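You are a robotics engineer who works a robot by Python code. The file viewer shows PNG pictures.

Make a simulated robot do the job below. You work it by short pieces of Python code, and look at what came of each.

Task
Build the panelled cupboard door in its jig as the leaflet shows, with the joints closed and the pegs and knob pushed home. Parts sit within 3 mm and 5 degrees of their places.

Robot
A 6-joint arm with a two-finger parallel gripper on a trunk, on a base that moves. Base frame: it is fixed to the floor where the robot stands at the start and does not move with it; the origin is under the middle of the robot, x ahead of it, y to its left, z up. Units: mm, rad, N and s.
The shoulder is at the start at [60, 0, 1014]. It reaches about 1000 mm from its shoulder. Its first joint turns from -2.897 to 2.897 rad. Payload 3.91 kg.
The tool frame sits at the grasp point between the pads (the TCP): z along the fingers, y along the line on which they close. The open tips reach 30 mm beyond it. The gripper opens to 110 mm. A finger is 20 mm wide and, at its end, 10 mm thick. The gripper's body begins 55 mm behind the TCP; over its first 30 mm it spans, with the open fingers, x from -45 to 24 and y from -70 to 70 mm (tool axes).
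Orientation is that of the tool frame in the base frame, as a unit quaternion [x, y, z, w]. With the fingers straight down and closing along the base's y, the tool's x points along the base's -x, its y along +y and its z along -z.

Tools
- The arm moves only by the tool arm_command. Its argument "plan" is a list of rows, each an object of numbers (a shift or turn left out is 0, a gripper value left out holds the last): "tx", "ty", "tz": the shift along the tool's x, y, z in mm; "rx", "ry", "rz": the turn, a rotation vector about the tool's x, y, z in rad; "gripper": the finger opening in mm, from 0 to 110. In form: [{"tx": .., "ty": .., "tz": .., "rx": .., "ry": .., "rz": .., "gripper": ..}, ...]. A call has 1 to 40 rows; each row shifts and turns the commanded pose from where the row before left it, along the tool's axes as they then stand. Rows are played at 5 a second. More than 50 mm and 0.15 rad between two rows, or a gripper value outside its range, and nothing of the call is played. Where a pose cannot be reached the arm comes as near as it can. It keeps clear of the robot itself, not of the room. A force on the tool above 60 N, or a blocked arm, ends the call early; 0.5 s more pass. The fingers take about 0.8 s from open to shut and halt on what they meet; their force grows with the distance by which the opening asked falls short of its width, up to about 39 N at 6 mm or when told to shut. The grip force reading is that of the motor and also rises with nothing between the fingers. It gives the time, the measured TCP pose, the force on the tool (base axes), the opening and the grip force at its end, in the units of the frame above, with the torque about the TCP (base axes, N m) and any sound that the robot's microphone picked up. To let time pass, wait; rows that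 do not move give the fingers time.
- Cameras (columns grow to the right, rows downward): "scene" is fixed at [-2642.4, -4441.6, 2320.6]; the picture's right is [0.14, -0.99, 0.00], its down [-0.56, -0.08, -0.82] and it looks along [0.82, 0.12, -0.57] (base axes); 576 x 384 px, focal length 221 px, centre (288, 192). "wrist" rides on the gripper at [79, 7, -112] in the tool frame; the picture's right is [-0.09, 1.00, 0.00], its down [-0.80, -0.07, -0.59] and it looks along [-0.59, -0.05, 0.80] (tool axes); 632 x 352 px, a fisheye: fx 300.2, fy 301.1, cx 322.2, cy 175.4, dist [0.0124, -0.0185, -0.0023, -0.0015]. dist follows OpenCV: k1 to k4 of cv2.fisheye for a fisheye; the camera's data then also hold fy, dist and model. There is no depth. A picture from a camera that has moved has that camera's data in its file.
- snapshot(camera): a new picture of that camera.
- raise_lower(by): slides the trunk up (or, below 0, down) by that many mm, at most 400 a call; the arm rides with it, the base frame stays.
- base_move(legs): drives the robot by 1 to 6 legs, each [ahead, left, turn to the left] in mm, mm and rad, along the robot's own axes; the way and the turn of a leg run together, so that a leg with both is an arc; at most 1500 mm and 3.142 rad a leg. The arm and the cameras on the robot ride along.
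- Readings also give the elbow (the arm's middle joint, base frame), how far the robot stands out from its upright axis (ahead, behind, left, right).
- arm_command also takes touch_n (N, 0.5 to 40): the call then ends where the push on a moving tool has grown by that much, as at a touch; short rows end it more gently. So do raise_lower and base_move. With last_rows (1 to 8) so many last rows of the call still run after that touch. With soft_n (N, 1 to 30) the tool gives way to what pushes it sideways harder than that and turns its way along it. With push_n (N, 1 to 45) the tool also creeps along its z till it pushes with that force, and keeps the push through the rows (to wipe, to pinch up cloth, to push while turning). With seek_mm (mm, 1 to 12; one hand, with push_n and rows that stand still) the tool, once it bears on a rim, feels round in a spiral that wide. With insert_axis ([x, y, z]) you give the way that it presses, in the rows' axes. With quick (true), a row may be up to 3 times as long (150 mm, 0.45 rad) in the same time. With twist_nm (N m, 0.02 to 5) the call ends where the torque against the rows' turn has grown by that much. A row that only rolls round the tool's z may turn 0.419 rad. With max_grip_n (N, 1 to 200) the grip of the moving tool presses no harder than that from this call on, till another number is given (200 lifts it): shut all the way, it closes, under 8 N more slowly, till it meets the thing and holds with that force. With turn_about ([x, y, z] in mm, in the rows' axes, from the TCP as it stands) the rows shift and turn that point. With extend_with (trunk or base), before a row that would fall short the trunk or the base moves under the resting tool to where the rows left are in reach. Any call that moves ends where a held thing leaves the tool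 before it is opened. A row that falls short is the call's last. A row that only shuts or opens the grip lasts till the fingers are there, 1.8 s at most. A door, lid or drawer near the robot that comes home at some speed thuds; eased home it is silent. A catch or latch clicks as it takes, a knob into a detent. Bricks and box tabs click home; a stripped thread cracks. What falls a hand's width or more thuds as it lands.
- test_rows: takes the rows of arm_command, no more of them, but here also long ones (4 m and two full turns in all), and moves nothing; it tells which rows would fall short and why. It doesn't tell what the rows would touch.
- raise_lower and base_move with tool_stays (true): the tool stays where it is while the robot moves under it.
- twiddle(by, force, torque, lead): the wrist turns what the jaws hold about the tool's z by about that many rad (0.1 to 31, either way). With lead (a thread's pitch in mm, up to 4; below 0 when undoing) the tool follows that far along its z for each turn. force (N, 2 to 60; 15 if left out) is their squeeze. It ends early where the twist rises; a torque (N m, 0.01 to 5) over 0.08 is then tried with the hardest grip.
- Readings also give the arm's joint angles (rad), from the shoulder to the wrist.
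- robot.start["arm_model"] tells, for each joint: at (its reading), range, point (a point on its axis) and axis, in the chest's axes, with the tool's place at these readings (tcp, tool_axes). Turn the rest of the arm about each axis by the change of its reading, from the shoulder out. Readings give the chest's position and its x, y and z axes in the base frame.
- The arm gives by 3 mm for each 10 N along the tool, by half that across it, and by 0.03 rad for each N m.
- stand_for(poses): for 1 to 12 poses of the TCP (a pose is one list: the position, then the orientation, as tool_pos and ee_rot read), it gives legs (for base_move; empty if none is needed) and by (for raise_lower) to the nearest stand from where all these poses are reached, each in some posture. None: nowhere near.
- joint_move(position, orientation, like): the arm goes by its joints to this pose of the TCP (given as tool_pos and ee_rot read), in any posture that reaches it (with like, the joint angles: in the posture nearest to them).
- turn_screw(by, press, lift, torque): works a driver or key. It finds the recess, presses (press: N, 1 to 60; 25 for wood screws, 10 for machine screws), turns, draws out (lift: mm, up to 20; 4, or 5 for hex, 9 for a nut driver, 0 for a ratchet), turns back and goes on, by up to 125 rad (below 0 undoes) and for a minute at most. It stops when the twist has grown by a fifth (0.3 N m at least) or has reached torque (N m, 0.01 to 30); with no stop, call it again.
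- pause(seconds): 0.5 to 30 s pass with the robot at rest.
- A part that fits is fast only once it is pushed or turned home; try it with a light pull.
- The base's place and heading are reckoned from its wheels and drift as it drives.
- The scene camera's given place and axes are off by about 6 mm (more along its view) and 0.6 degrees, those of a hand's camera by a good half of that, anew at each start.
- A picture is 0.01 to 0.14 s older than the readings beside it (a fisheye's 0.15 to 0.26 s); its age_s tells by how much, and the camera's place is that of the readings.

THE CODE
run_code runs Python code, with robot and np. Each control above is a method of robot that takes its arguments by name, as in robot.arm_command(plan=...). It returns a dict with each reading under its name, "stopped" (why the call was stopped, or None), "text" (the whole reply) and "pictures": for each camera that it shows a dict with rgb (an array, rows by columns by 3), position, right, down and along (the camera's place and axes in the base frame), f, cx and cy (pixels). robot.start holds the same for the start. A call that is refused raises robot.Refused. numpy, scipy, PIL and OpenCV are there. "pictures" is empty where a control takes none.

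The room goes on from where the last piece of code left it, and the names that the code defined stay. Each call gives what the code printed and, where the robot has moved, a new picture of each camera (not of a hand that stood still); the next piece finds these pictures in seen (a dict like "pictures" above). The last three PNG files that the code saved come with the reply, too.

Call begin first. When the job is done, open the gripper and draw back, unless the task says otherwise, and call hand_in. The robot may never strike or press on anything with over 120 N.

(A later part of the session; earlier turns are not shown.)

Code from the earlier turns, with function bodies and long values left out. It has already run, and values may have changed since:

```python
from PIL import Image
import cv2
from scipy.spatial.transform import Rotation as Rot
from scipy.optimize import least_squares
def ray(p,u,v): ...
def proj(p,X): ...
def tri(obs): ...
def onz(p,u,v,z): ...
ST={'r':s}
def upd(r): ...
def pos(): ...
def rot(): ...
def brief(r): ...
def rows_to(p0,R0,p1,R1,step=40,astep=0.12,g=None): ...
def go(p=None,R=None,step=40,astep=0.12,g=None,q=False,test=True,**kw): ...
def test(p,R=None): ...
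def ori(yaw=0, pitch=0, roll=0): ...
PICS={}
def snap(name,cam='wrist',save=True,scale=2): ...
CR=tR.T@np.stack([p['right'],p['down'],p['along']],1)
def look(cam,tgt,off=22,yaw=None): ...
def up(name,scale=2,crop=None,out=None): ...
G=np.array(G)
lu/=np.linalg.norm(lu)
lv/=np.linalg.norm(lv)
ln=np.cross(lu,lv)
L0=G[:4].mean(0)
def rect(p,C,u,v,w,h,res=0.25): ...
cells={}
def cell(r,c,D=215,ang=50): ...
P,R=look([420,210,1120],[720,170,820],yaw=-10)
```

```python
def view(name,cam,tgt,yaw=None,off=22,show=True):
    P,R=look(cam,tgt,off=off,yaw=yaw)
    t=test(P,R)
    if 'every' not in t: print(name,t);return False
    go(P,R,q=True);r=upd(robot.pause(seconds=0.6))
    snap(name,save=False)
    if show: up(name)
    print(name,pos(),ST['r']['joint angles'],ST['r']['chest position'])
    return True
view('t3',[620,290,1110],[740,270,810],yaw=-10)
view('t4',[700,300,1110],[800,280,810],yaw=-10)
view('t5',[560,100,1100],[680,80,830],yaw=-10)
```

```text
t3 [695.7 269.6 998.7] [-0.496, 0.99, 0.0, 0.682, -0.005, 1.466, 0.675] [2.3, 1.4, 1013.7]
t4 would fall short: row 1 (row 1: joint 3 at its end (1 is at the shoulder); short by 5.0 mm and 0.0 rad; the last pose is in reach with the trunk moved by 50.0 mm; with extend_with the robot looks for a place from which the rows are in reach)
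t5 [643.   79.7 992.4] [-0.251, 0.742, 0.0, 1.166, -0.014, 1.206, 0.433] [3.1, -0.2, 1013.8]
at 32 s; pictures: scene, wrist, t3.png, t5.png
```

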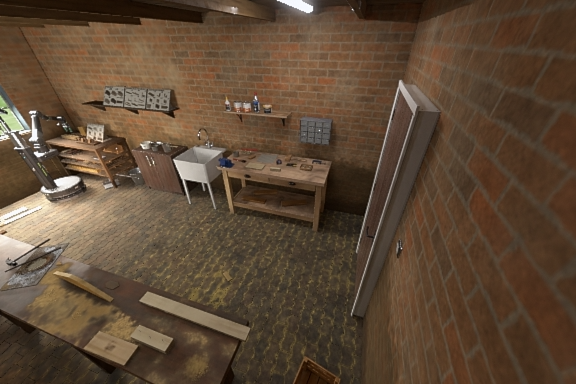

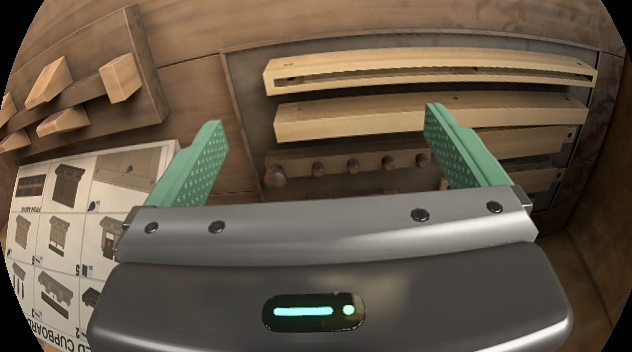

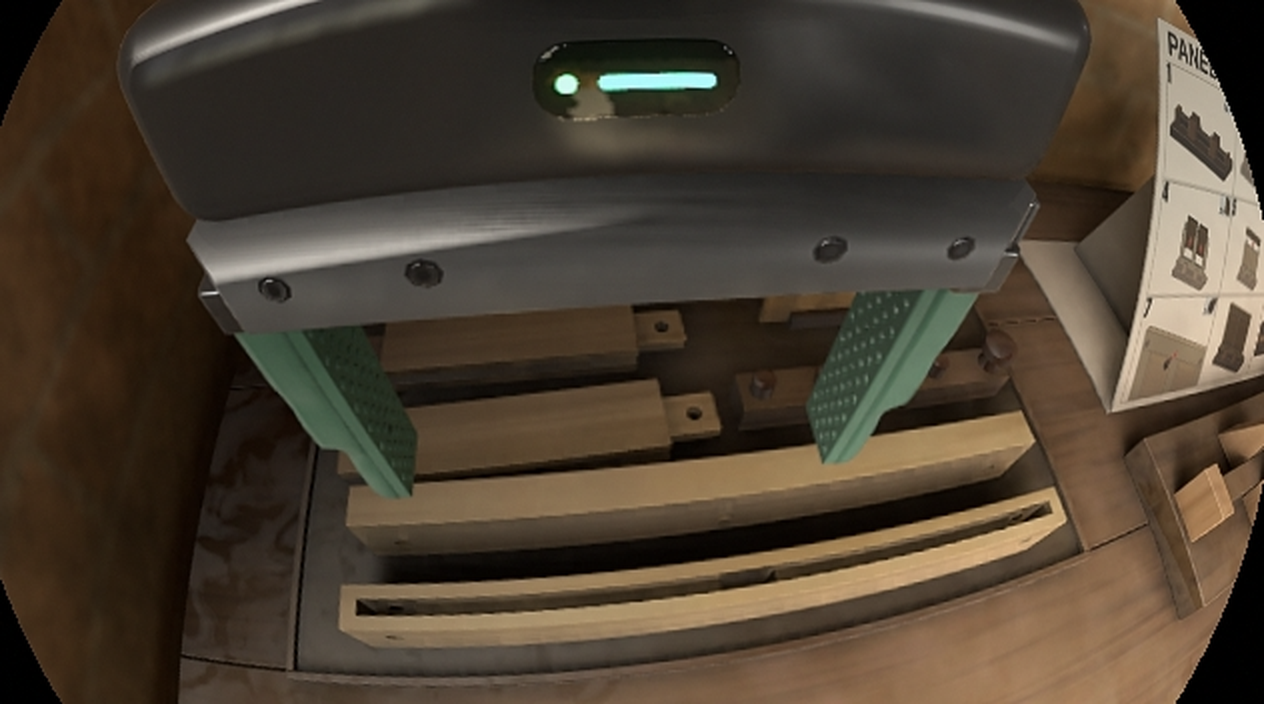

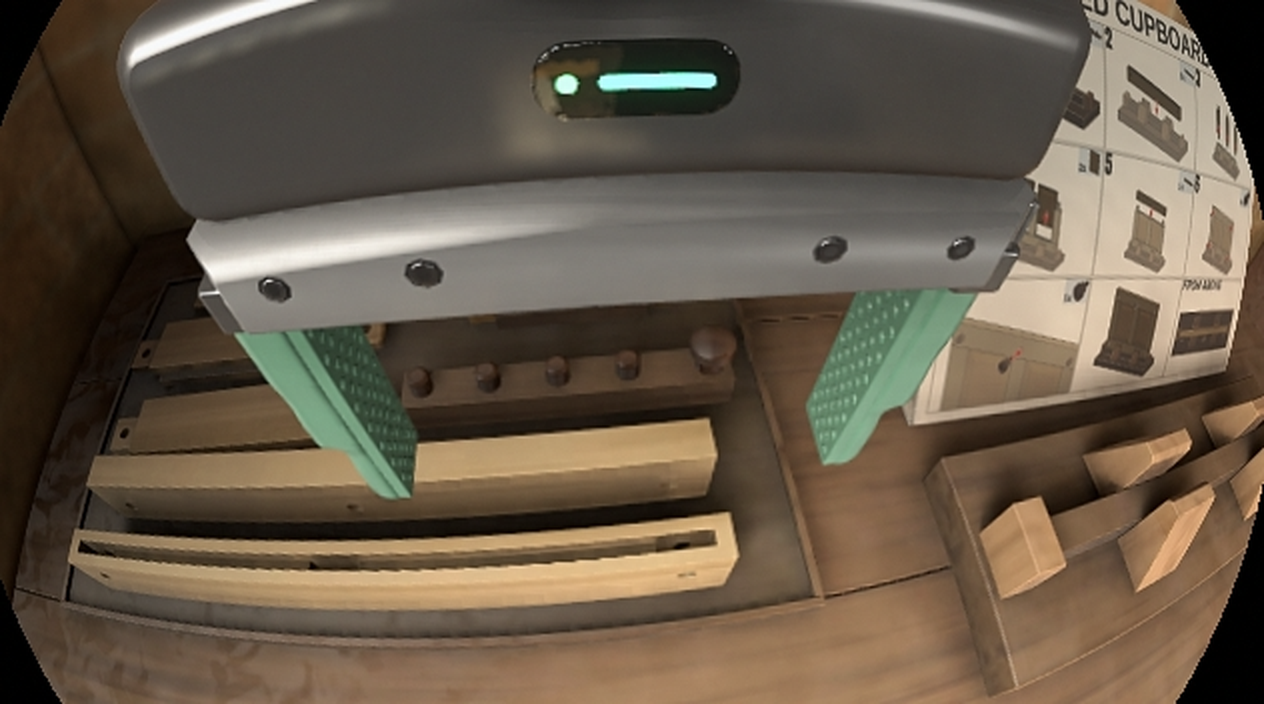

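```python
go([560,0,1120],ori(-10),q=True)
def orbit(name,tgt,yaw,ang,D,off=22,show=True):
    d=np.array([np.sin(np.radians(ang))*np.cos(np.radians(yaw)),np.sin(np.radians(ang))*np.sin(np.radians(yaw)),-np.cos(np.radians(ang))])
    return view(name,np.array(tgt)-D*d,tgt,yaw=yaw,off=off,show=show)
orbit('j1',[560,-250,850],-95,25,330)
orbit('j2',[560,-300,850],-50,30,330,show=False)
orbit('j3',[550,-320,850],-10,15,300)
orbit('j4',[550,-320,850],-10,45,300,show=False)
orbit('j5',[550,-340,850],35,30,330,show=False)
orbit('j6',[540,-380,850],80,25,330)
```

```text
j1 [ 558.6 -195.9 1042.4] [0.229, 0.586, 0.0, 1.286, -0.061, 1.26, 1.45] [1.0, -0.6, 1014.0]
j2 [ 508.4 -248.4 1038.5] [0.353, 0.499, 0.0, 1.447, -0.075, 1.073, 0.557] [0.7, -0.7, 1014.0]
j3 [ 535.9 -323.1 1018.9] [0.469, 0.752, 0.0, 1.08, -0.035, 1.429, -0.291] [1.1, -1.1, 1014.0]
j4 [ 452.6 -311.7  990.4] [0.613, 0.469, 0.0, 1.632, 0.265, 0.686, -0.614] [1.8, -1.3, 1013.5]
j5 [ 495.9 -384.7 1034.6] [0.658, 0.686, 0.0, 1.115, 0.136, 1.306, -1.299] [2.2, -1.7, 1013.5]
j6 [ 538.3 -436.  1045.2] [0.653, 0.857, 0.0, 0.794, 0.042, 1.511, -2.053] [1.7, -1.5, 1013.8]
at 50 s; pictures: scene, wrist, j1.png, j3.png, j6.png
```

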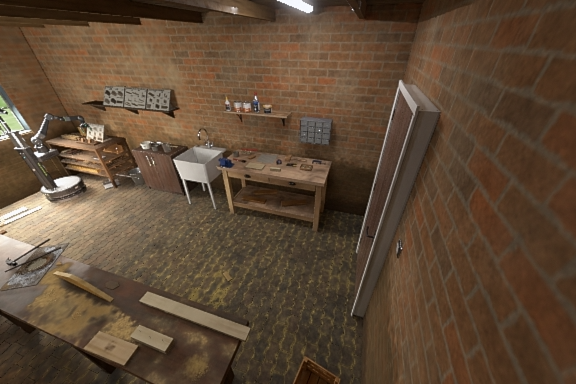

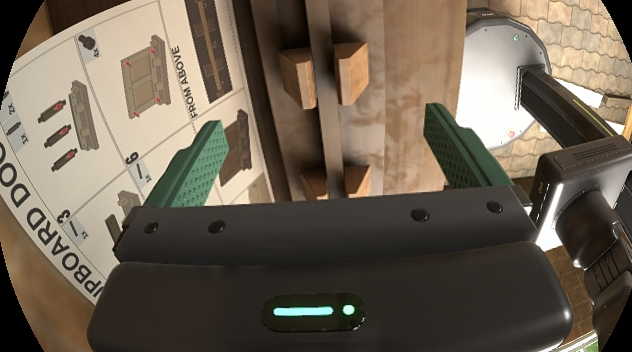

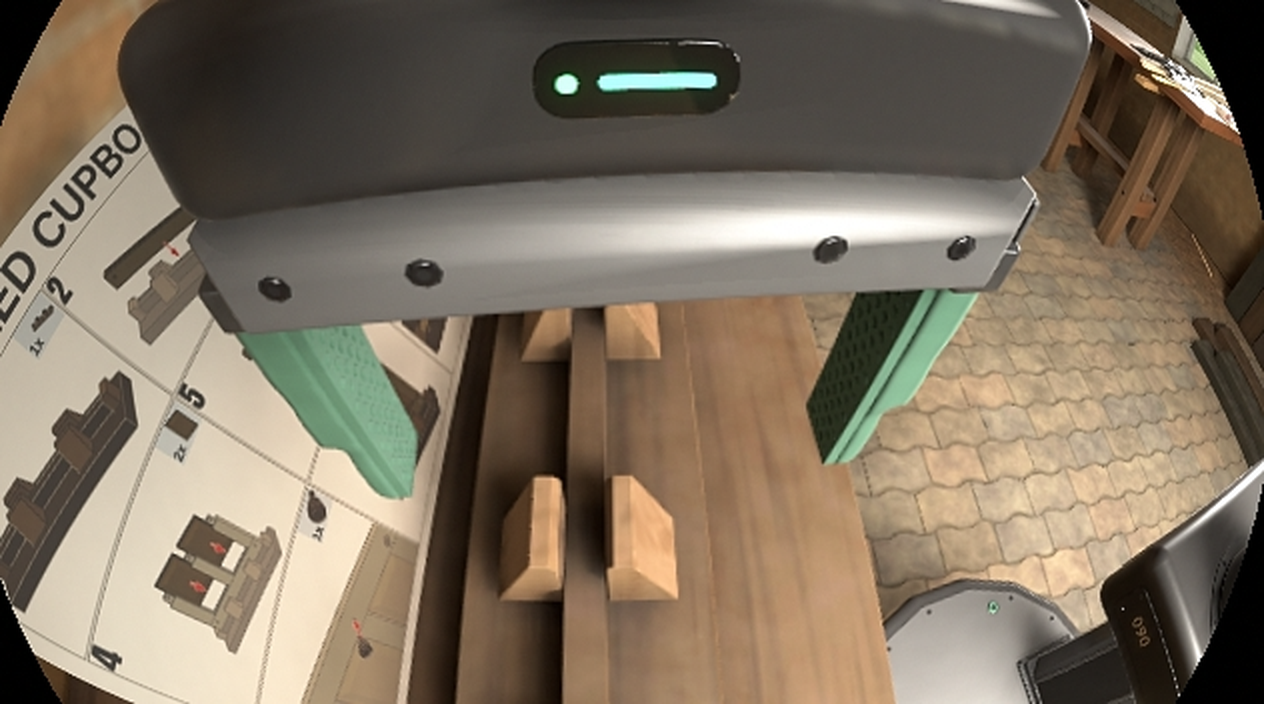

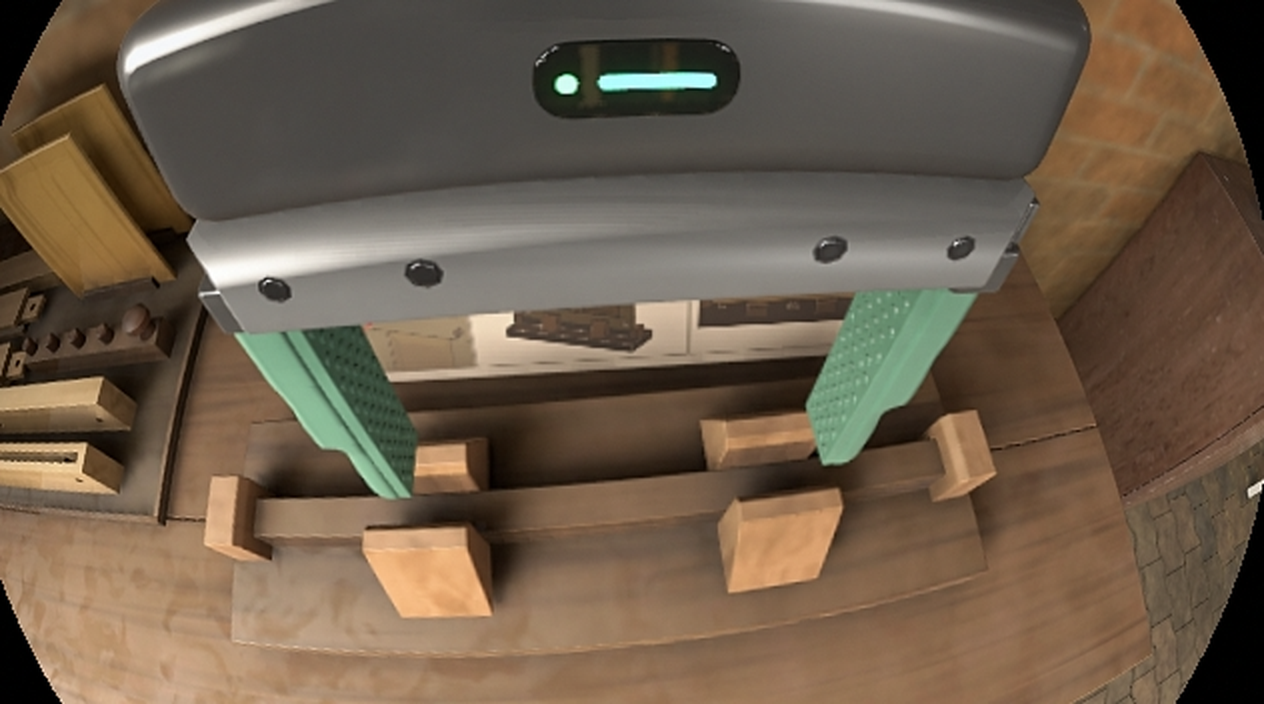

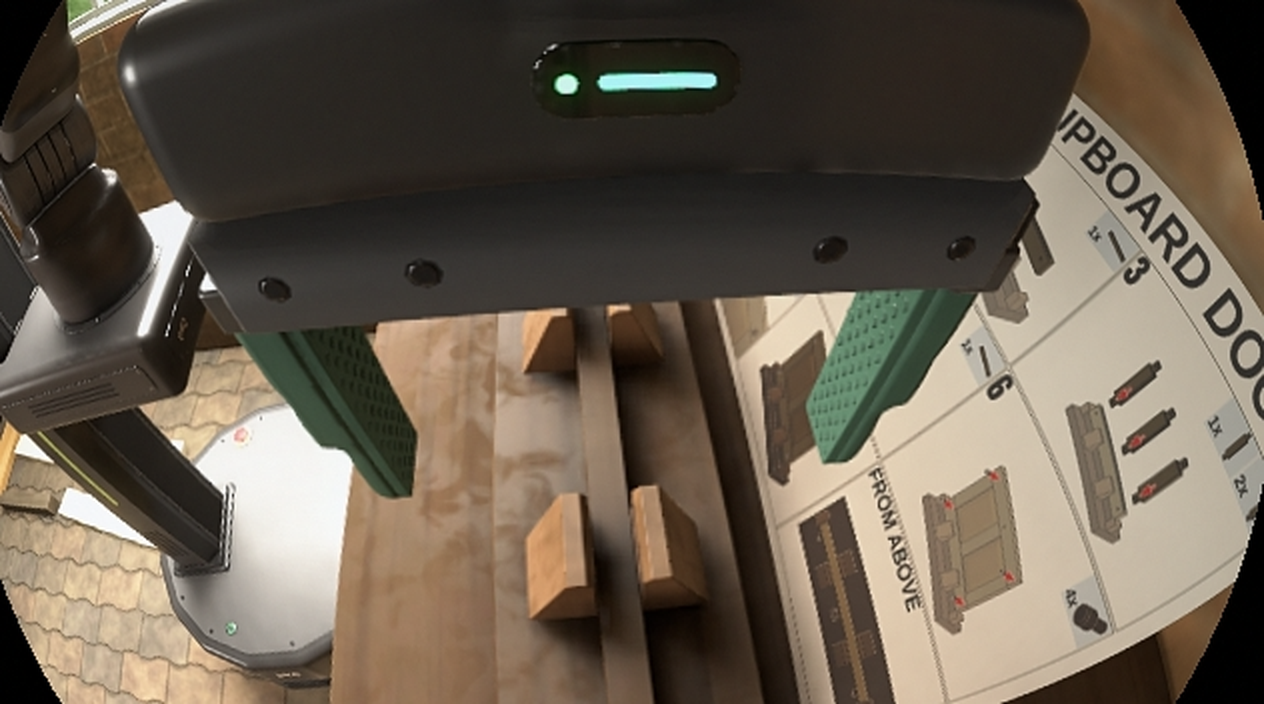

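```python
# mask of the gripper (open) and the dark rim
gm=np.ones((352,632),np.uint8)*255
cv2.fillPoly(gm,[np.array([(80,352),(84,300),(108,250),(122,205),(140,200),(172,148),(205,115),(225,115),(233,150),(215,198),(445,184),(419,135),(419,98),(445,98),(478,125),(518,180),(540,200),(545,240),(580,310),(578,352)])],0)
yy,xx=np.mgrid[:352,:632];gm[np.hypot(xx-322,yy-175)>315]=0
gm[:3]=0;gm[:,:3]=0;gm[:,-3:]=0
def rectm(p,C,u,v,w,h,res,mask=gm):
    xs=np.arange(-w/2,w/2,res);ys=np.arange(h/2,-h/2,-res)
    X=np.array(C)[None,None]+xs[None,:,None]*np.array(u)+ys[:,None,None]*np.array(v)
    m=proj(p,X).astype(np.float32)
    return cv2.remap(p['rgb'],m[...,0],m[...,1],cv2.INTER_CUBIC),cv2.remap(mask,m[...,0],m[...,1],cv2.INTER_NEAREST),m
names=[n for n in PICS]
sift=cv2.SIFT_create(contrastThreshold=0.02)
RF={}
for n in names:
    im,mk,m=rectm(PICS[n],L0+lv*10,lu,lv,440,320,0.6)
    g=cv2.cvtColor(im,cv2.COLOR_RGB2GRAY)
    kp,de=sift.detectAndCompute(g,cv2.erode(mk,np.ones((15,15),np.uint8)))
    RF[n]=(g,mk,m,kp,de);print(n,len(kp),end='; ')
Image.fromarray(np.vstack([np.hstack([RF[n][0] for n in ('o1','l1')]),np.hstack([RF[n][0] for n in ('j1','j6')])])).save('a.png')
```

```text
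o1 522; l1 1067; c01 1046; c00 1070; c10 1178; c11 1071; c12 1147; c02 909; c22 933; c21 553; c20 647; t1 755; t2 503; t3 268; t5 558; j1 1049; j2 992; j3 42; j4 212; j5 609; j6 1165;
at 50 s; pictures: a.png
```

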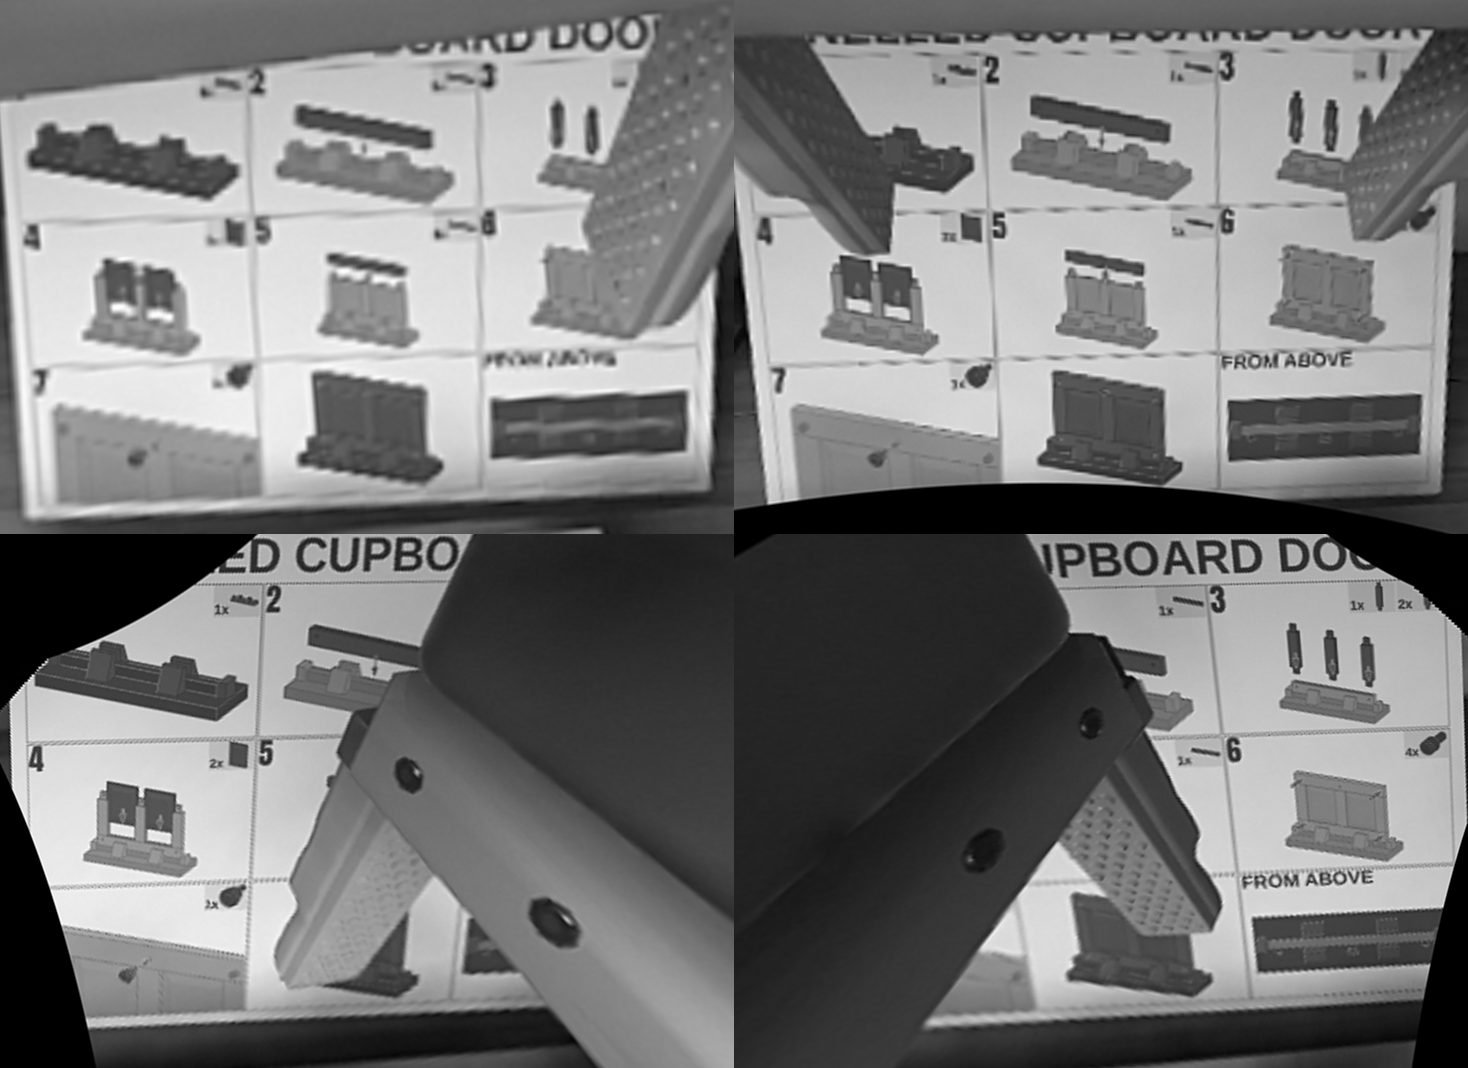

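```python
for n in names:
    p=PICS[n];tR=p['tR'];ct=tR.T@(p['position']-p['tp']);cr=tR.T@np.stack([p['right'],p['down'],p['along']],1)
    print(n,ct,Rot.from_matrix(CR.T@cr).as_rotvec()*1000)
def camrays(uv):
    p=PICS['o1'];uv=np.asarray(uv,float)
    x=(uv[...,0]-p['cx'])/p['f'];y=(uv[...,1]-p['cy'])/p['fy'];td=np.hypot(x,y)+1e-12;k=p['dist'];t=td.copy()
    for i in range(20): t=td/(1+k[0]*t**2+k[1]*t**4+k[2]*t**6+k[3]*t**8)
    return np.stack([np.sin(t)*x/td,np.sin(t)*y/td,np.cos(t)],-1)
def samp(m,pts):
    pts=np.array(pts,np.float32)
    return cv2.remap(m,pts[:,None,0],pts[:,None,1],cv2.INTER_LINEAR)[:,0]
bf=cv2.BFMatcher();M=[]
for i,a in enumerate(names):
  for j,b in enumerate(names):
    if j<=i: continue
    ka,da=RF[a][3:];kb,db=RF[b][3:]
    ms=[m for m,n2 in bf.knnMatch(da,db,k=2) if m.distance<0.75*n2.distance]
    ms=[m for m in ms if np.hypot(*(np.array(ka[m.queryIdx].pt)-kb[m.trainIdx].pt))<40 and ka[m.queryIdx].size<25]
    if len(ms)<12: continue
    A=np.array([ka[m.queryIdx].pt for m in ms]);B=np.array([kb[m.trainIdx].pt for m in ms])
    ok=(A[:,1]<470)&(A[:,0]>30)&(A[:,0]<710);A=A[ok];B=B[ok]
    if len(A)<12: continue
    H,inl=cv2.findHomography(A,B,cv2.RANSAC,1.5)
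    if H is None or inl.sum()<12: continue
    inl=np.where(inl[:,0]>0)[0];inl=np.random.permutation(inl)[:40]
    M.append((i,j,camrays(samp(RF[a][2],A[inl])),camrays(samp(RF[b][2],B[inl]))))
print(len(M),sum(len(m[2]) for m in M))
```

```text
o1 [  78.44    6.48 -110.77] [ 0. -0.  0.]
l1 [  78.15    8.25 -112.12] [-0.07 -4.88  1.09]
c01 [  79.12    6.64 -111.93] [-3.62 -1.26 -1.46]
c00 [  76.74    6.35 -114.11] [3.77 2.23 2.46]
c10 [  77.3     6.12 -112.95] [ 1.35 -3.39  0.08]
c11 [  78.27    7.43 -112.04] [ 0.03 -4.75 -0.06]
c12 [  79.16    7.64 -112.73] [-0.77 -7.67 -2.88]
c02 [  78.89    8.92 -112.08] [ 0.21 -3.69 -0.23]
c22 [  78.11    8.01 -112.12] [ 3.51 -3.48  0.79]
c21 [  77.94    6.72 -111.3 ] [3.88 0.41 2.05]
c20 [  79.79    7.84 -111.61] [ 1.17 -1.57  1.73]
t1 [  78.39    7.92 -113.48] [ 1.1  -3.21 -1.97]
t2 [  78.99    7.54 -112.94] [ 3.89 -2.46  0.52]
t3 [  78.13    7.58 -112.39] [ 2.51 -5.07  1.64]
t5 [  78.82    7.99 -112.31] [ 2.19 -4.62  1.62]
j1 [  80.11    8.41 -112.86] [ 1.67 -5.52  1.23]
j2 [  78.68    8.47 -111.99] [ 3.65 -3.87 -0.81]
j3 [  78.84    6.61 -113.54] [ 2.67 -4.67 -0.53]
j4 [  77.67    7.64 -111.91] [ 3.22 -1.95  1.02]
j5 [  78.7     7.51 -112.16] [ 0.29 -3.6   2.  ]
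j6 [  78.41    7.82 -111.25] [ 0.14 -5.71 -1.69]
132 4020
at 50 s; pictures: none, as the robot has not moved
```

```python
N=len(names)
Cp=np.array([PICS[n]['position'] for n in names]);Cr=np.array([np.stack([PICS[n]['right'],PICS[n]['down'],PICS[n]['along']],1) for n in names])
Tp=np.array([PICS[n]['tp'] for n in names]);Tr=np.array([PICS[n]['tR'] for n in names])
CT=np.mean([Tr[i].T@(Cp[i]-Tp[i]) for i in range(N)],0);CR=Rot.from_matrix([Tr[i].T@Cr[i] for i in range(N)]).mean().as_matrix()
print(CT)
I=np.concatenate([[m[0]]*len(m[2]) for m in M]);J=np.concatenate([[m[1]]*len(m[2]) for m in M]);DA=np.concatenate([m[2] for m in M]);DB=np.concatenate([m[3] for m in M])
def poses(x,P0,R0,free):
    dR=Rot.from_rotvec(x[3:6]/1000).as_matrix()
    R=R0@dR;P=P0+R0@x[:3]
    if free:
        e=x[9:].reshape(N,6);P=P+e[:,:3];R=Rot.from_rotvec(e[:,3:]/1000).as_matrix()@R
    return P,R
def res(x,P0,R0,free):
    P,R=poses(x,P0,R0,free)
    n=ln+lu*x[6]/1000+lv*x[7]/1000;n/=np.linalg.norm(n);c=L0+ln*x[8]
    da=np.einsum('nij,nj->ni',R[I],DA);db=np.einsum('nij,nj->ni',R[J],DB)
    ta=((c-P[I])@n)/(da@n);tb=((c-P[J])@n)/(db@n)
    Xa=P[I]+da*ta[:,None];Xb=P[J]+db*tb[:,None]
    sg=np.sqrt((ta/abs(da@n))**2+(tb/abs(db@n))**2)/300*0.5
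    d=(Xa-Xb)/sg[:,None]
    r=[d@lu*0.5,d@lv*0.5,x[:3]/4,x[3:6]/7]
    if free:
        e=x[9:].reshape(N,6);r+=[(e[:,:3]/0.7).ravel(),(e[:,3:]/2).ravel()]
    return np.concatenate(r)
PB=Tp+Tr@CT;RB=Tr@CR
for nm,(P0,R0) in dict(cam=(Cp,Cr),tool=(PB,RB)).items():
    o=least_squares(res,np.zeros(9),args=(P0,R0,False));print(nm,o.x,np.sqrt(np.mean(o.fun**2))*2)
    o=least_squares(res,np.r_[o.x,np.zeros(6*N)],args=(P0,R0,True));e=o.x[9:].reshape(N,6);print(nm,o.x[:9],np.sqrt(np.mean(o.fun**2))*2,e.std(0))
    print('sd',np.sqrt(np.diag(np.linalg.inv(o.jac.T@o.jac)))[:9])
    globals()['BA'+nm]=o.x
```

```text
[  78.51    7.52 -112.31]
cam [   0.5     5.58    0.63   -7.41   -3.29   -2.49   38.02 -148.82    3.01] 1.1298408927697308
cam [  -0.13    5.08    1.05   -7.48   -1.82   -2.33   40.3  -146.48    2.77] 0.34052031838904195 [0.45 0.46 0.34 1.02 0.72 0.81]
sd [0.48 1.   0.89 1.14 1.04 1.12 1.48 1.34 0.92]
tool [  -0.48    2.38    3.04   -7.14   -1.18   -4.12   41.54 -144.1     0.8 ] 0.9511002878782373
tool [  -0.52    3.58    2.18   -6.82   -1.35   -3.79   40.94 -145.63    1.8 ] 0.3350056365189975 [0.24 0.35 0.39 0.89 0.92 0.73]
sd [0.48 1.   0.9  1.14 1.04 1.12 1.48 1.34 0.92]
at 50 s; pictures: none, as the robot has not moved
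```

```python
PA=(Cp+PB)/2;RA=np.array([Rot.from_matrix([Cr[i],RB[i]]).mean().as_matrix() for i in range(N)])
o=least_squares(res,np.r_[BAtool],args=(PA,RA,True));CAL=o.x[:6].copy();print(o.x[:9],o.x[9:].reshape(N,6).std(0))
Pn,Rn=poses(o.x,PA,RA,True)
def setpose(p,P,R):
    p['position']=P;p['right'],p['down'],p['along']=R[:,0],R[:,1],R[:,2]
for i,n in enumerate(names):
    PICS[n]['raw']=(Cp[i],Cr[i]);setpose(PICS[n],Pn[i],Rn[i])
def fix(p):
    c=np.array(p['position']);R=np.stack([p['right'],p['down'],p['along']],1);p['raw']=(c,R)
    P=(c+p['tp']+p['tR']@CT)/2;R=Rot.from_matrix([R,p['tR']@CR]).mean().as_matrix()
    setpose(p,P+R@CAL[:3],R@Rot.from_rotvec(CAL[3:]/1000).as_matrix())
def snap(name,save=False,wait=0.5):
    if wait: upd(robot.pause(seconds=wait))
    r=robot.snapshot(camera='wrist');p=dict(r['pictures']['wrist']);p['tp']=pos();p['tR']=rot().as_matrix();fix(p);PICS[name]=p
    if save: up(name)
    return p
# camera in the tool frame
TC=dict(PICS['o1']);setpose(TC,CT+CR@CAL[:3],CR@Rot.from_rotvec(CAL[3:]/1000).as_matrix())
print(TC['position'])
from PIL import ImageDraw
def zoom(name,box,sc=4,pts=None,lines=None,gamma=1.0,grid=True,flip=False):
    p=PICS[name] if isinstance(name,str) else name
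    x0,y0,x1,y1=box
    a=p['rgb'][y0:y1,x0:x1]
    if gamma!=1: a=(255*(a/255.)**gamma).astype(np.uint8)
    im=Image.fromarray(a).resize(((x1-x0)*sc,(y1-y0)*sc),Image.BICUBIC);d=ImageDraw.Draw(im)
    f=lambda uv:((uv[0]-x0+0.5)*sc,(uv[1]-y0+0.5)*sc)
    if pts is not None:
        for X in pts:
            u,v=f(proj(p,X));d.ellipse([u-2,v-2,u+2,v+2],outline=(255,0,0))
    if lines is not None:
        for A,B in lines:
            uv=proj(p,np.linspace(A,B,20));d.line([f(q) for q in uv],fill=(0,255,255),width=1)
    if flip: return im.rotate(180)
    if grid:
        for x in range((x0+19)//20*20,x1,20): d.line([f((x,y0)),f((x,y0+2))],fill='yellow');d.text(f((x,y0+2)),str(x),fill='yellow')
        for y in range((y0+19)//20*20,y1,20): d.line([f((x0,y)),f((x0+2,y))],fill='yellow');d.text(f((x0+2,y)),str(y),fill='yellow')
    return im
TCp=dict(TC);TCp['rgb']=PICS['j4']['rgb']
L=[]
for sy in(-1,1):
    for sx in(-1,1): L.append(([10*sx,55*sy,30],[10*sx,55*sy,-50]))
    L.append(([10,55*sy,30],[-10,55*sy,30]))
zoom(TCp,(130,80,530,220),3,lines=L).save('a.png')
zoom('j4',(100,0,560,210),3).save('b.png')
zoom('j3',(100,0,560,210),3).save('c.png')
```

```text
[  -0.33    4.33    1.62   -7.15   -1.57   -3.06   40.65 -146.07    2.27] [0.32 0.34 0.26 0.68 0.74 0.53]
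[  74.11    6.8  -113.59]
at 50 s; pictures: a.png, b.png, c.png
```

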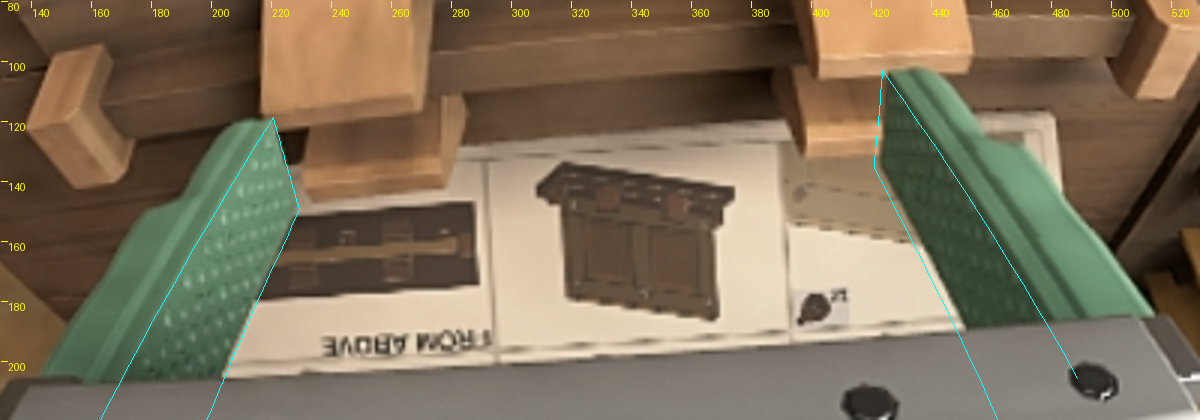

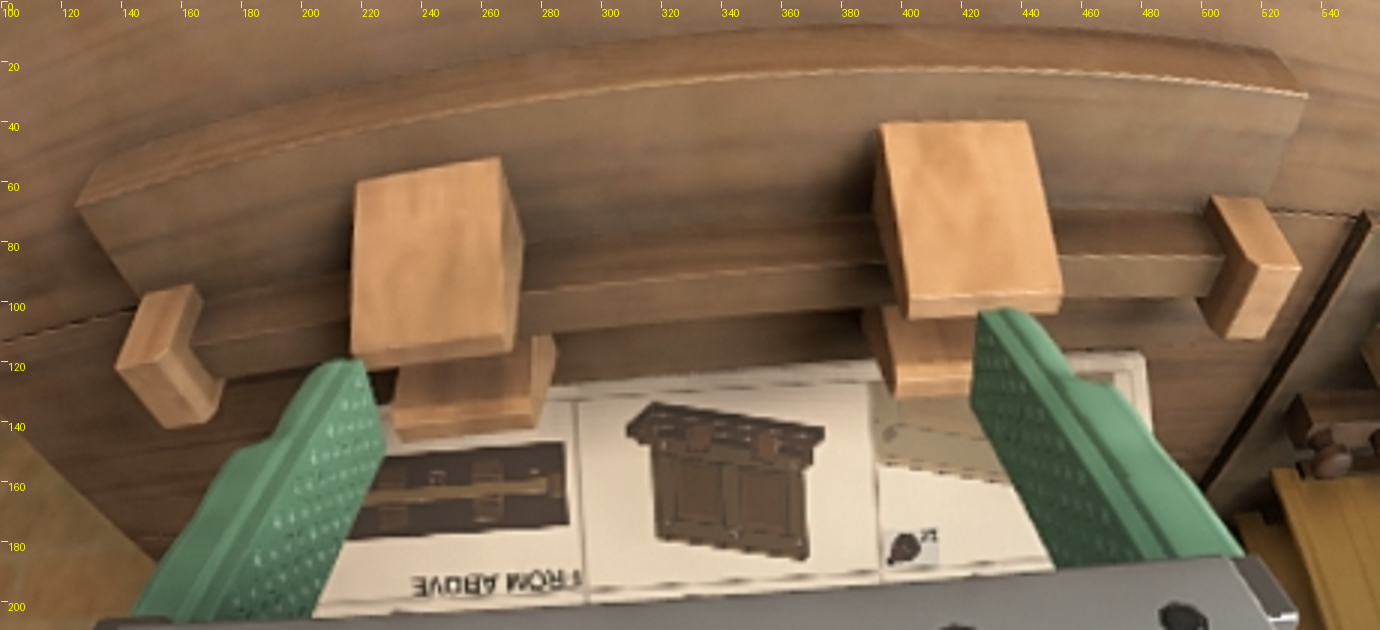

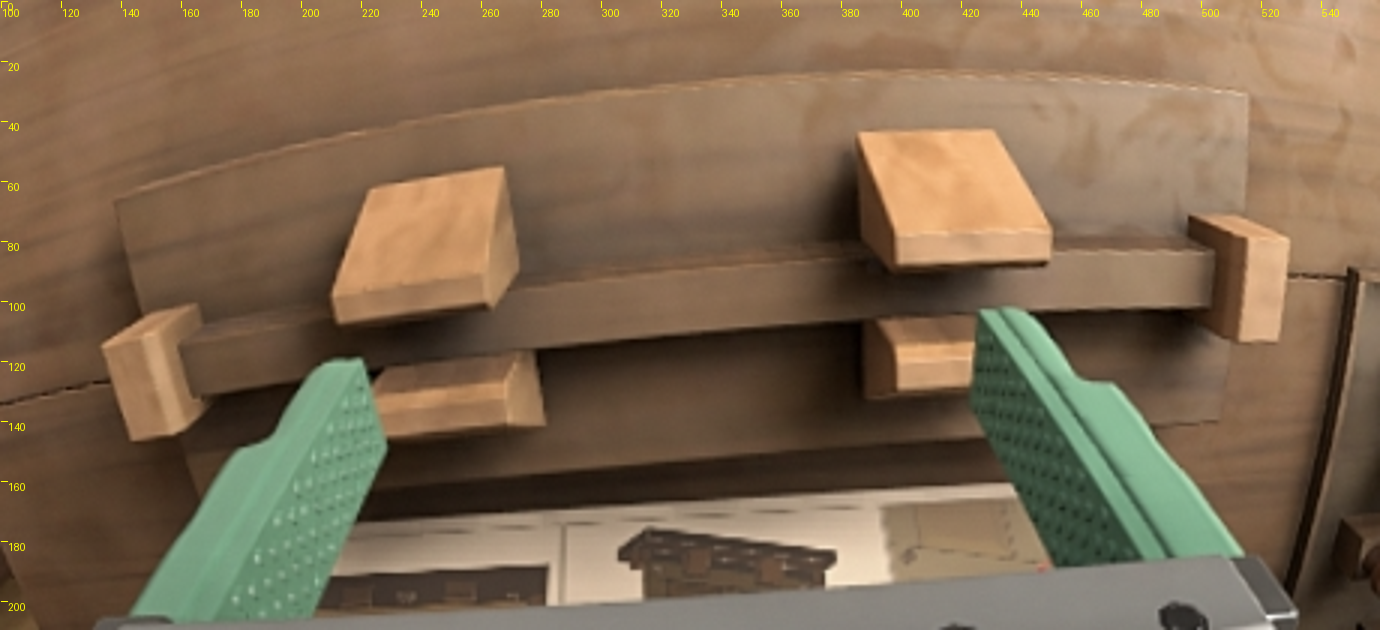

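```python
def zc(X,Y,x0=100,y0=0,sc=3): return (x0+X/sc-0.5,y0+Y/sc-0.5)
JP={}
for nm,a,b in [('baseR',(78,206),(116,201)),('baseL',(1307,96),(1248,95)),('cRb1',(357,183),(369,189)),('cRb2',(499,157),(503,167)),('cLb1',(880,124),(858,132)),('cLb2',(1027,121),(993,129)),('cLt1',(907,296),(895,233)),('cLt2',(1060,291),(1051,229)),('cRt1',(351,343),(332,294)),('cRt2',(512,331),(484,276)),('eLf',(1300,267),(1289,238)),('eLb',(1265,338),(1280,341)),('eRf',(117,369),(103,346)),('eRb',(163,427),(131,440)),('bLt',(896,396),(897,390)),('bRt',(533,427),(506,427)),('ridL',(1220,255),(1214,251))]:
    X,e=tri([(PICS['j4'],*zc(*a)),(PICS['j3'],*zc(*b))]);JP[nm]=X;print(nm,X,e)
d=JP['baseL']-JP['baseR'];print(np.degrees(np.arctan2(-d[0],d[1])),np.linalg.norm(d))
d=JP['eLf']-JP['eRf'];th=np.arctan2(-d[0],d[1]);print(np.degrees(th),np.linalg.norm(d))
c=(JP['eLf']+JP['eRf']+JP['eLb']+JP['eRb'])/4;c[2]=0;print(c)
for k,X in JP.items(): print(k,Rot.from_euler('z',-th).apply(X-c))
```

```text
baseR [ 455.52 -526.95  828.32] [array([-0.5,  0.2]), array([ 0.5, -0. ])]
baseL [522.49 -95.06 828.11] [array([0.1, 0. ]), array([-0.1,  0. ])]
cRb1 [ 490.47 -421.94  830.97] [array([-0.8,  0.2]), array([ 0.7, -0. ])]
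cRb2 [ 498.25 -373.85  829.67] [array([-0.6,  0.1]), array([ 0.6, -0. ])]
cLb1 [ 516.08 -254.41  831.54] [array([ 0.1, -0. ]), array([-0.1,  0. ])]
cLb2 [ 523.52 -205.99  830.58] [array([-0.2, -0. ]), array([ 0.2, -0. ])]
cLt1 [ 541.1  -258.28  883.32] [array([0.1, 0. ]), array([-0.1,  0. ])]
cLt2 [ 548.7  -209.94  883.5 ] [array([0.4, 0. ]), array([-0.4,  0. ])]
cRt1 [ 515.62 -427.43  879.41] [array([-0.7,  0.2]), array([ 0.7, -0. ])]
cRt2 [ 524.6  -376.61  882.49] [array([-2. ,  0.4]), array([ 2.1, -0.2])]
eLf [ 569.58 -107.14  866.67] [array([0.3, 0.1]), array([-0.3,  0. ])]
eLb [ 608.56 -111.47  866.6 ] [array([0.1, 0. ]), array([-0.1,  0. ])]
eRf [ 504.31 -529.38  867.71] [array([-0.5,  0.2]), array([ 0.5, -0. ])]
eRb [ 542.01 -537.78  866.18] [array([-0.2,  0.1]), array([ 0.3, -0. ])]
bLt [ 590.9  -264.72  881.7 ] [array([-0.8, -0. ]), array([ 0.8, -0.1])]
bRt [ 572.85 -387.44  881.7 ] [array([-0.5,  0.1]), array([ 0.6, -0. ])]
ridL [ 574.78 -133.55  852.72] [array([0.7, 0.1]), array([-0.7,  0.1])]
-8.814155945858458 437.0497329611434
-8.788244591860556 427.2577911126036
[ 556.11 -321.44    0.  ]
baseR [ -68.01 -218.47  828.32]
baseL [-67.81 218.58 828.11]
cRb1 [ -49.51 -109.35  830.97]
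cRb2 [-49.17 -60.63 829.67]
cLb1 [-49.81  60.13 831.54]
cLb2 [-49.85 109.11 830.58]
cLt1 [-24.48  60.12 883.32]
cLt2 [-24.36 109.05 883.5 ]
cRt1 [ -23.82 -110.93  879.41]
cRt2 [-22.71 -59.34 882.49]
eLf [-19.43 213.84 866.67]
eLb [ 19.75 215.52 866.6 ]
eRf [ -19.43 -213.41  867.71]
eRb [  19.11 -215.95  866.18]
bLt [ 25.72  61.37 881.7 ]
bRt [ 26.63 -62.67 881.7 ]
ridL [-10.26 188.53 852.72]
at 50 s; pictures: none, as the robot has not moved
```

```python
JO=np.array([556.1,-321.4,0]);JT=-8.8
def JR(): return Rot.from_euler('z',JT,degrees=True)
def W(x,y=None,z=None):
    v=np.array([x,y,z],float) if y is not None else np.array(x,float)
    return JO+JR().apply(v)
def Jf(X): return JR().inv().apply(np.array(X,float)-JO)
zoom('t1',(200,40,520,220),4).save('a.png')
zoom('t2',(200,40,520,220),4).save('b.png')
zoom('t5',(250,30,610,210),4).save('c.png')
```

```text
at 50 s; pictures: a.png, b.png, c.png
```

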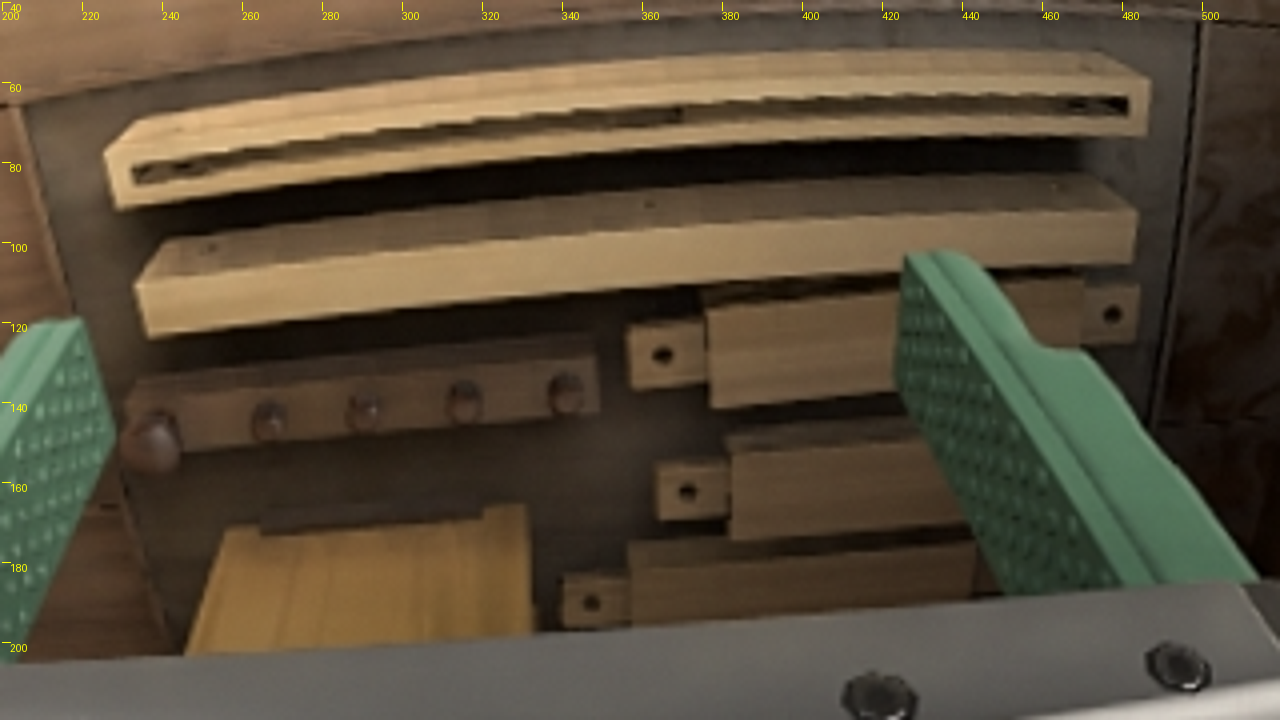

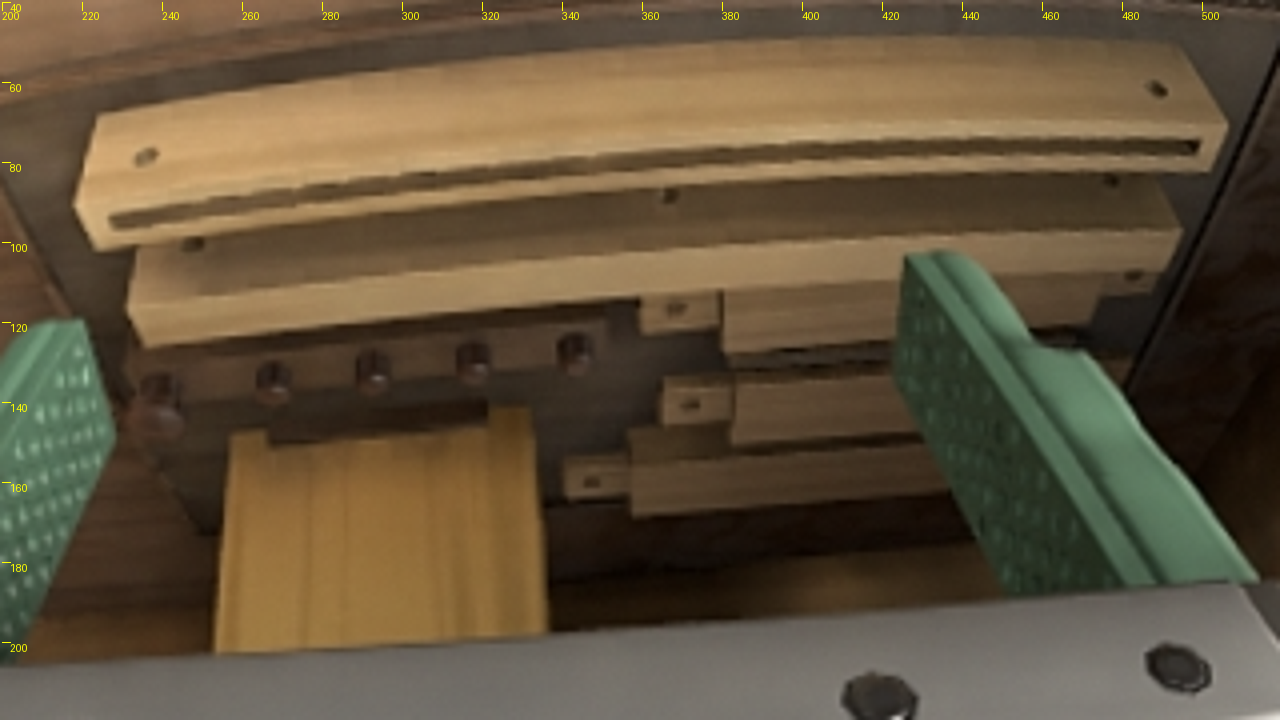

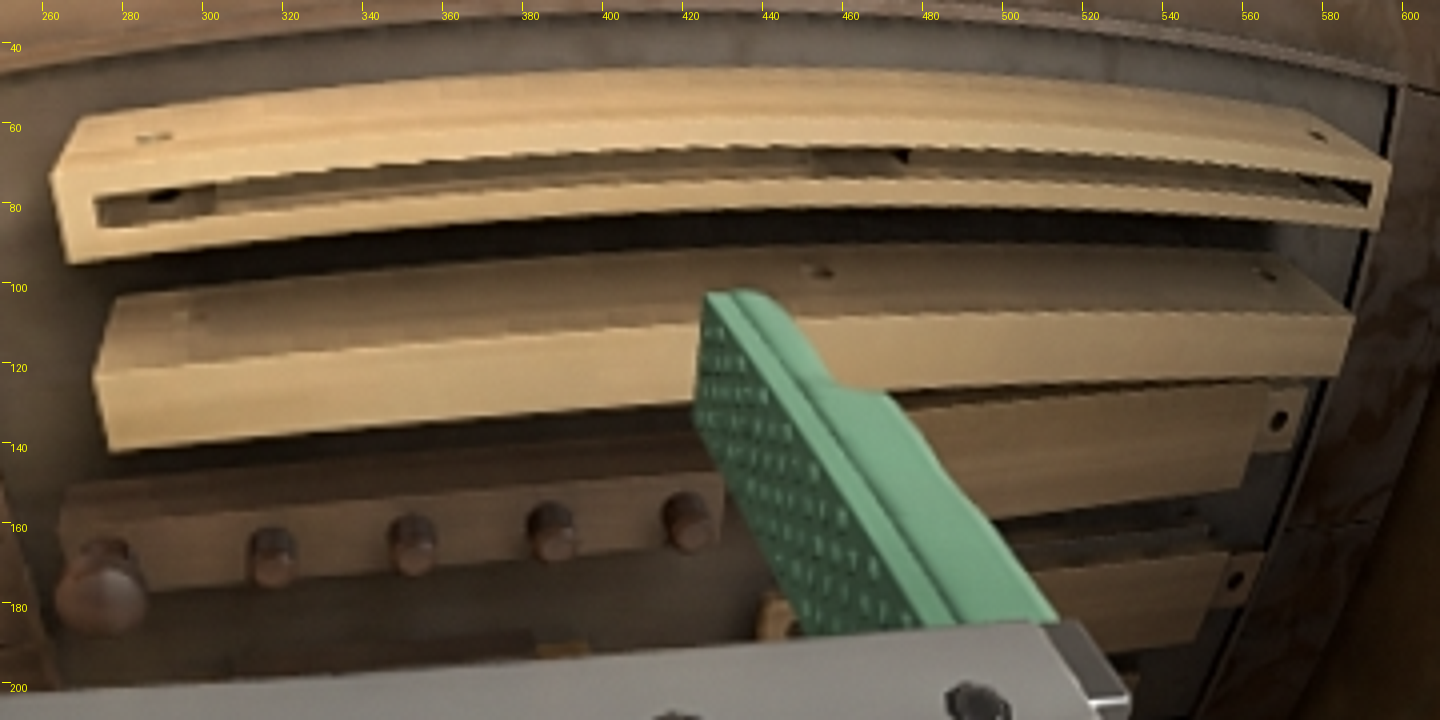

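```python
def T3(nm,a=None,b=None,c=None):
    obs=[]
    if a: obs.append((PICS['t1'],*zc(*a,200,40,4)))
    if b: obs.append((PICS['t2'],*zc(*b,200,40,4)))
    if c: obs.append((PICS['t5'],*zc(*c,250,30,4)))
    X,e=tri(obs);JP[nm]=Jf(X);print(nm,Jf(X),np.abs(e).max())
T3('s1Rf',(104,155),(76,204),(50,173));T3('s1Rb',(116,210),(97,250),(68,265))
T3('s1Lf',(1150,78),(1228,124),(1391,163));T3('s1Lb',(1146,134),(1208,171),(1379,229))
T3('s1Rfb',(135,119),(99,116),(81,118));T3('s1Lfb',(1098,51),(1175,44),(1312,108))
T3('s1hR',None,(146,156),(153,137));T3('s1hL',(1088,67),(1157,89),(1317,134))
T3('s2Rf',(135,287),(126,304),(92,375));T3('s2Rb',(148,338),(143,347),(109,452))
T3('s2Lf',(1138,210),(1181,229),(1354,315));T3('s2Lb',(1134,262),(1165,270),(1338,376))
T3('s2hR',(210,248),(194,244));T3('s2hM',(650,205),(668,196),(820,271));T3('s2hL',(1057,188),(1111,181),(1266,274))
T3('r1hR',(662,354),(676,309));T3('r1hL',(1112,314),(1133,276),(1278,421))
T3('r1Rf',(707,309),(723,291));T3('r1Rb',(712,408),(724,353))
T3('r2hR',(688,491),(689,404));T3('r2Rf',(729,454),(733,385));T3('r2Rb',(732,541),(732,444))
T3('r3hR',(591,602),(591,481));T3('r3Rf',(631,567),(631,463))
T3('peg1',(566,400),(574,358),(688,534));T3('peg2',(465,409),(474,366),(556,542));T3('peg3',(365,418),(372,376),(414,556));T3('peg4',(268,427),(273,388),(271,568));T3('knob',(150,446),(155,412),(101,596))
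T3('p1Rb',(226,529),(232,434));T3('p1Lb',(526,504),(529,407))
```

```text
s1Rf [ 28.35 355.21 849.1 ] 0.8
s1Rb [ 50.25 354.79 849.15] 0.2
s1Lf [ 27.73 734.26 849.25] 0.5
s1Lb [ 49.16 733.8  850.31] 0.7
s1Rfb [ 26.98 355.51 807.23] 0.4
s1Lfb [ 25.85 731.26 809.93] 0.9
s1hR [ 27.63 376.99 832.2 ] 0.0
s1hL [ 28.6  715.36 830.82] 1.2
s2Rf [ 82.04 353.57 845.4 ] 0.3
s2Rb [102.09 354.35 849.03] 0.6
s2Lf [ 80.02 734.48 848.7 ] 0.7
s2Lb [101.66 735.11 849.27] 0.7
s2hR [ 78.47 378.22 823.81] 0.6
s2hM [ 80.06 546.21 822.71] 0.8
s2hL [ 79.13 711.61 824.4 ] 0.6
r1hR [143.43 549.57 821.05] 0.0
r1hL [137.18 743.93 820.83] 0.5
r1Rf [119.17 565.48 834.75] 0.5
r1Rb [166.93 568.88 826.  ] 0.1
r2hR [211.   558.2  817.95] 0.5
r2Rf [189.62 575.03 825.42] 0.4
r2Rb [233.89 577.08 825.2 ] 0.2
r3hR [266.78 513.25 817.67] 0.3
r3Rf [244.09 531.8  824.33] 0.4
peg1 [154.24 509.37 833.81] 0.9
peg2 [154.04 469.97 833.47] 0.9
peg3 [154.64 429.42 832.99] 0.8
peg4 [154.12 389.13 833.8 ] 0.6
knob [154.26 339.77 839.36] 0.8
p1Rb [218.23 350.86 806.39] 0.2
p1Lb [217.58 487.92 807.64] 0.3
at 50 s; pictures: none, as the robot has not moved
```

```python
def oJ(yaw=0,pitch=0,roll=0): return ori(JT+yaw,pitch,roll)
def box(c,size,R=None):
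    c=np.array(c,float);h=np.array(size)/2;R=R or Rot.identity();L=[]
    for ax in range(3):
        o=[i for i in range(3) if i!=ax]
        for a in(-1,1):
            for b in(-1,1):
                A=np.zeros(3);A[o[0]]=a*h[o[0]];A[o[1]]=b*h[o[1]];B=A.copy();A[ax]=-h[ax];B[ax]=h[ax]
                L.append((c+R.apply(A),c+R.apply(B)))
    return L
def jbox(c,size,yaw=0): return box(W(c),size,JR()*Rot.from_euler('z',yaw,degrees=True))
def st():
    R=(JR().inv()*rot()).as_matrix();r=ST['r']
    print('J',Jf(pos()),'z',R[:,2].round(3).tolist(),'y',R[:,1].round(3).tolist(),'FJ',JR().inv().apply(r['ft_force']).round(1),'TJ',JR().inv().apply(r['wrist_torque']).round(2),'w',r['width'],'gf',r['finger_force'],'stop',r['stopped'])
go(W(0,-60,1100),oJ(0),q=True)
go(W(20,400,1100),oJ(-90),q=True,g=44)
print(test(W(38.7,544.5,845),oJ(-90)))
go(W(38.7,544.5,950),oJ(-90),q=True);st()
snap('g1')
zoom('g1',(160,0,480,210),4,lines=jbox([38.7,544.5,827.4],[22,380,44])+jbox([91,544.5,827.4],[22,380,44])).save('a.png')
```

```text
every row is in reach
J [ 42.48 544.61 946.3 ] z [0.002, -0.001, -1.0] y [1.0, -0.005, 0.002] FJ [-0.3  0.8  0.4] TJ [-0.02 -0.04  0.01] w 44.1 gf 0.1 stop None
at 59 s; pictures: scene, wrist, a.png
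```

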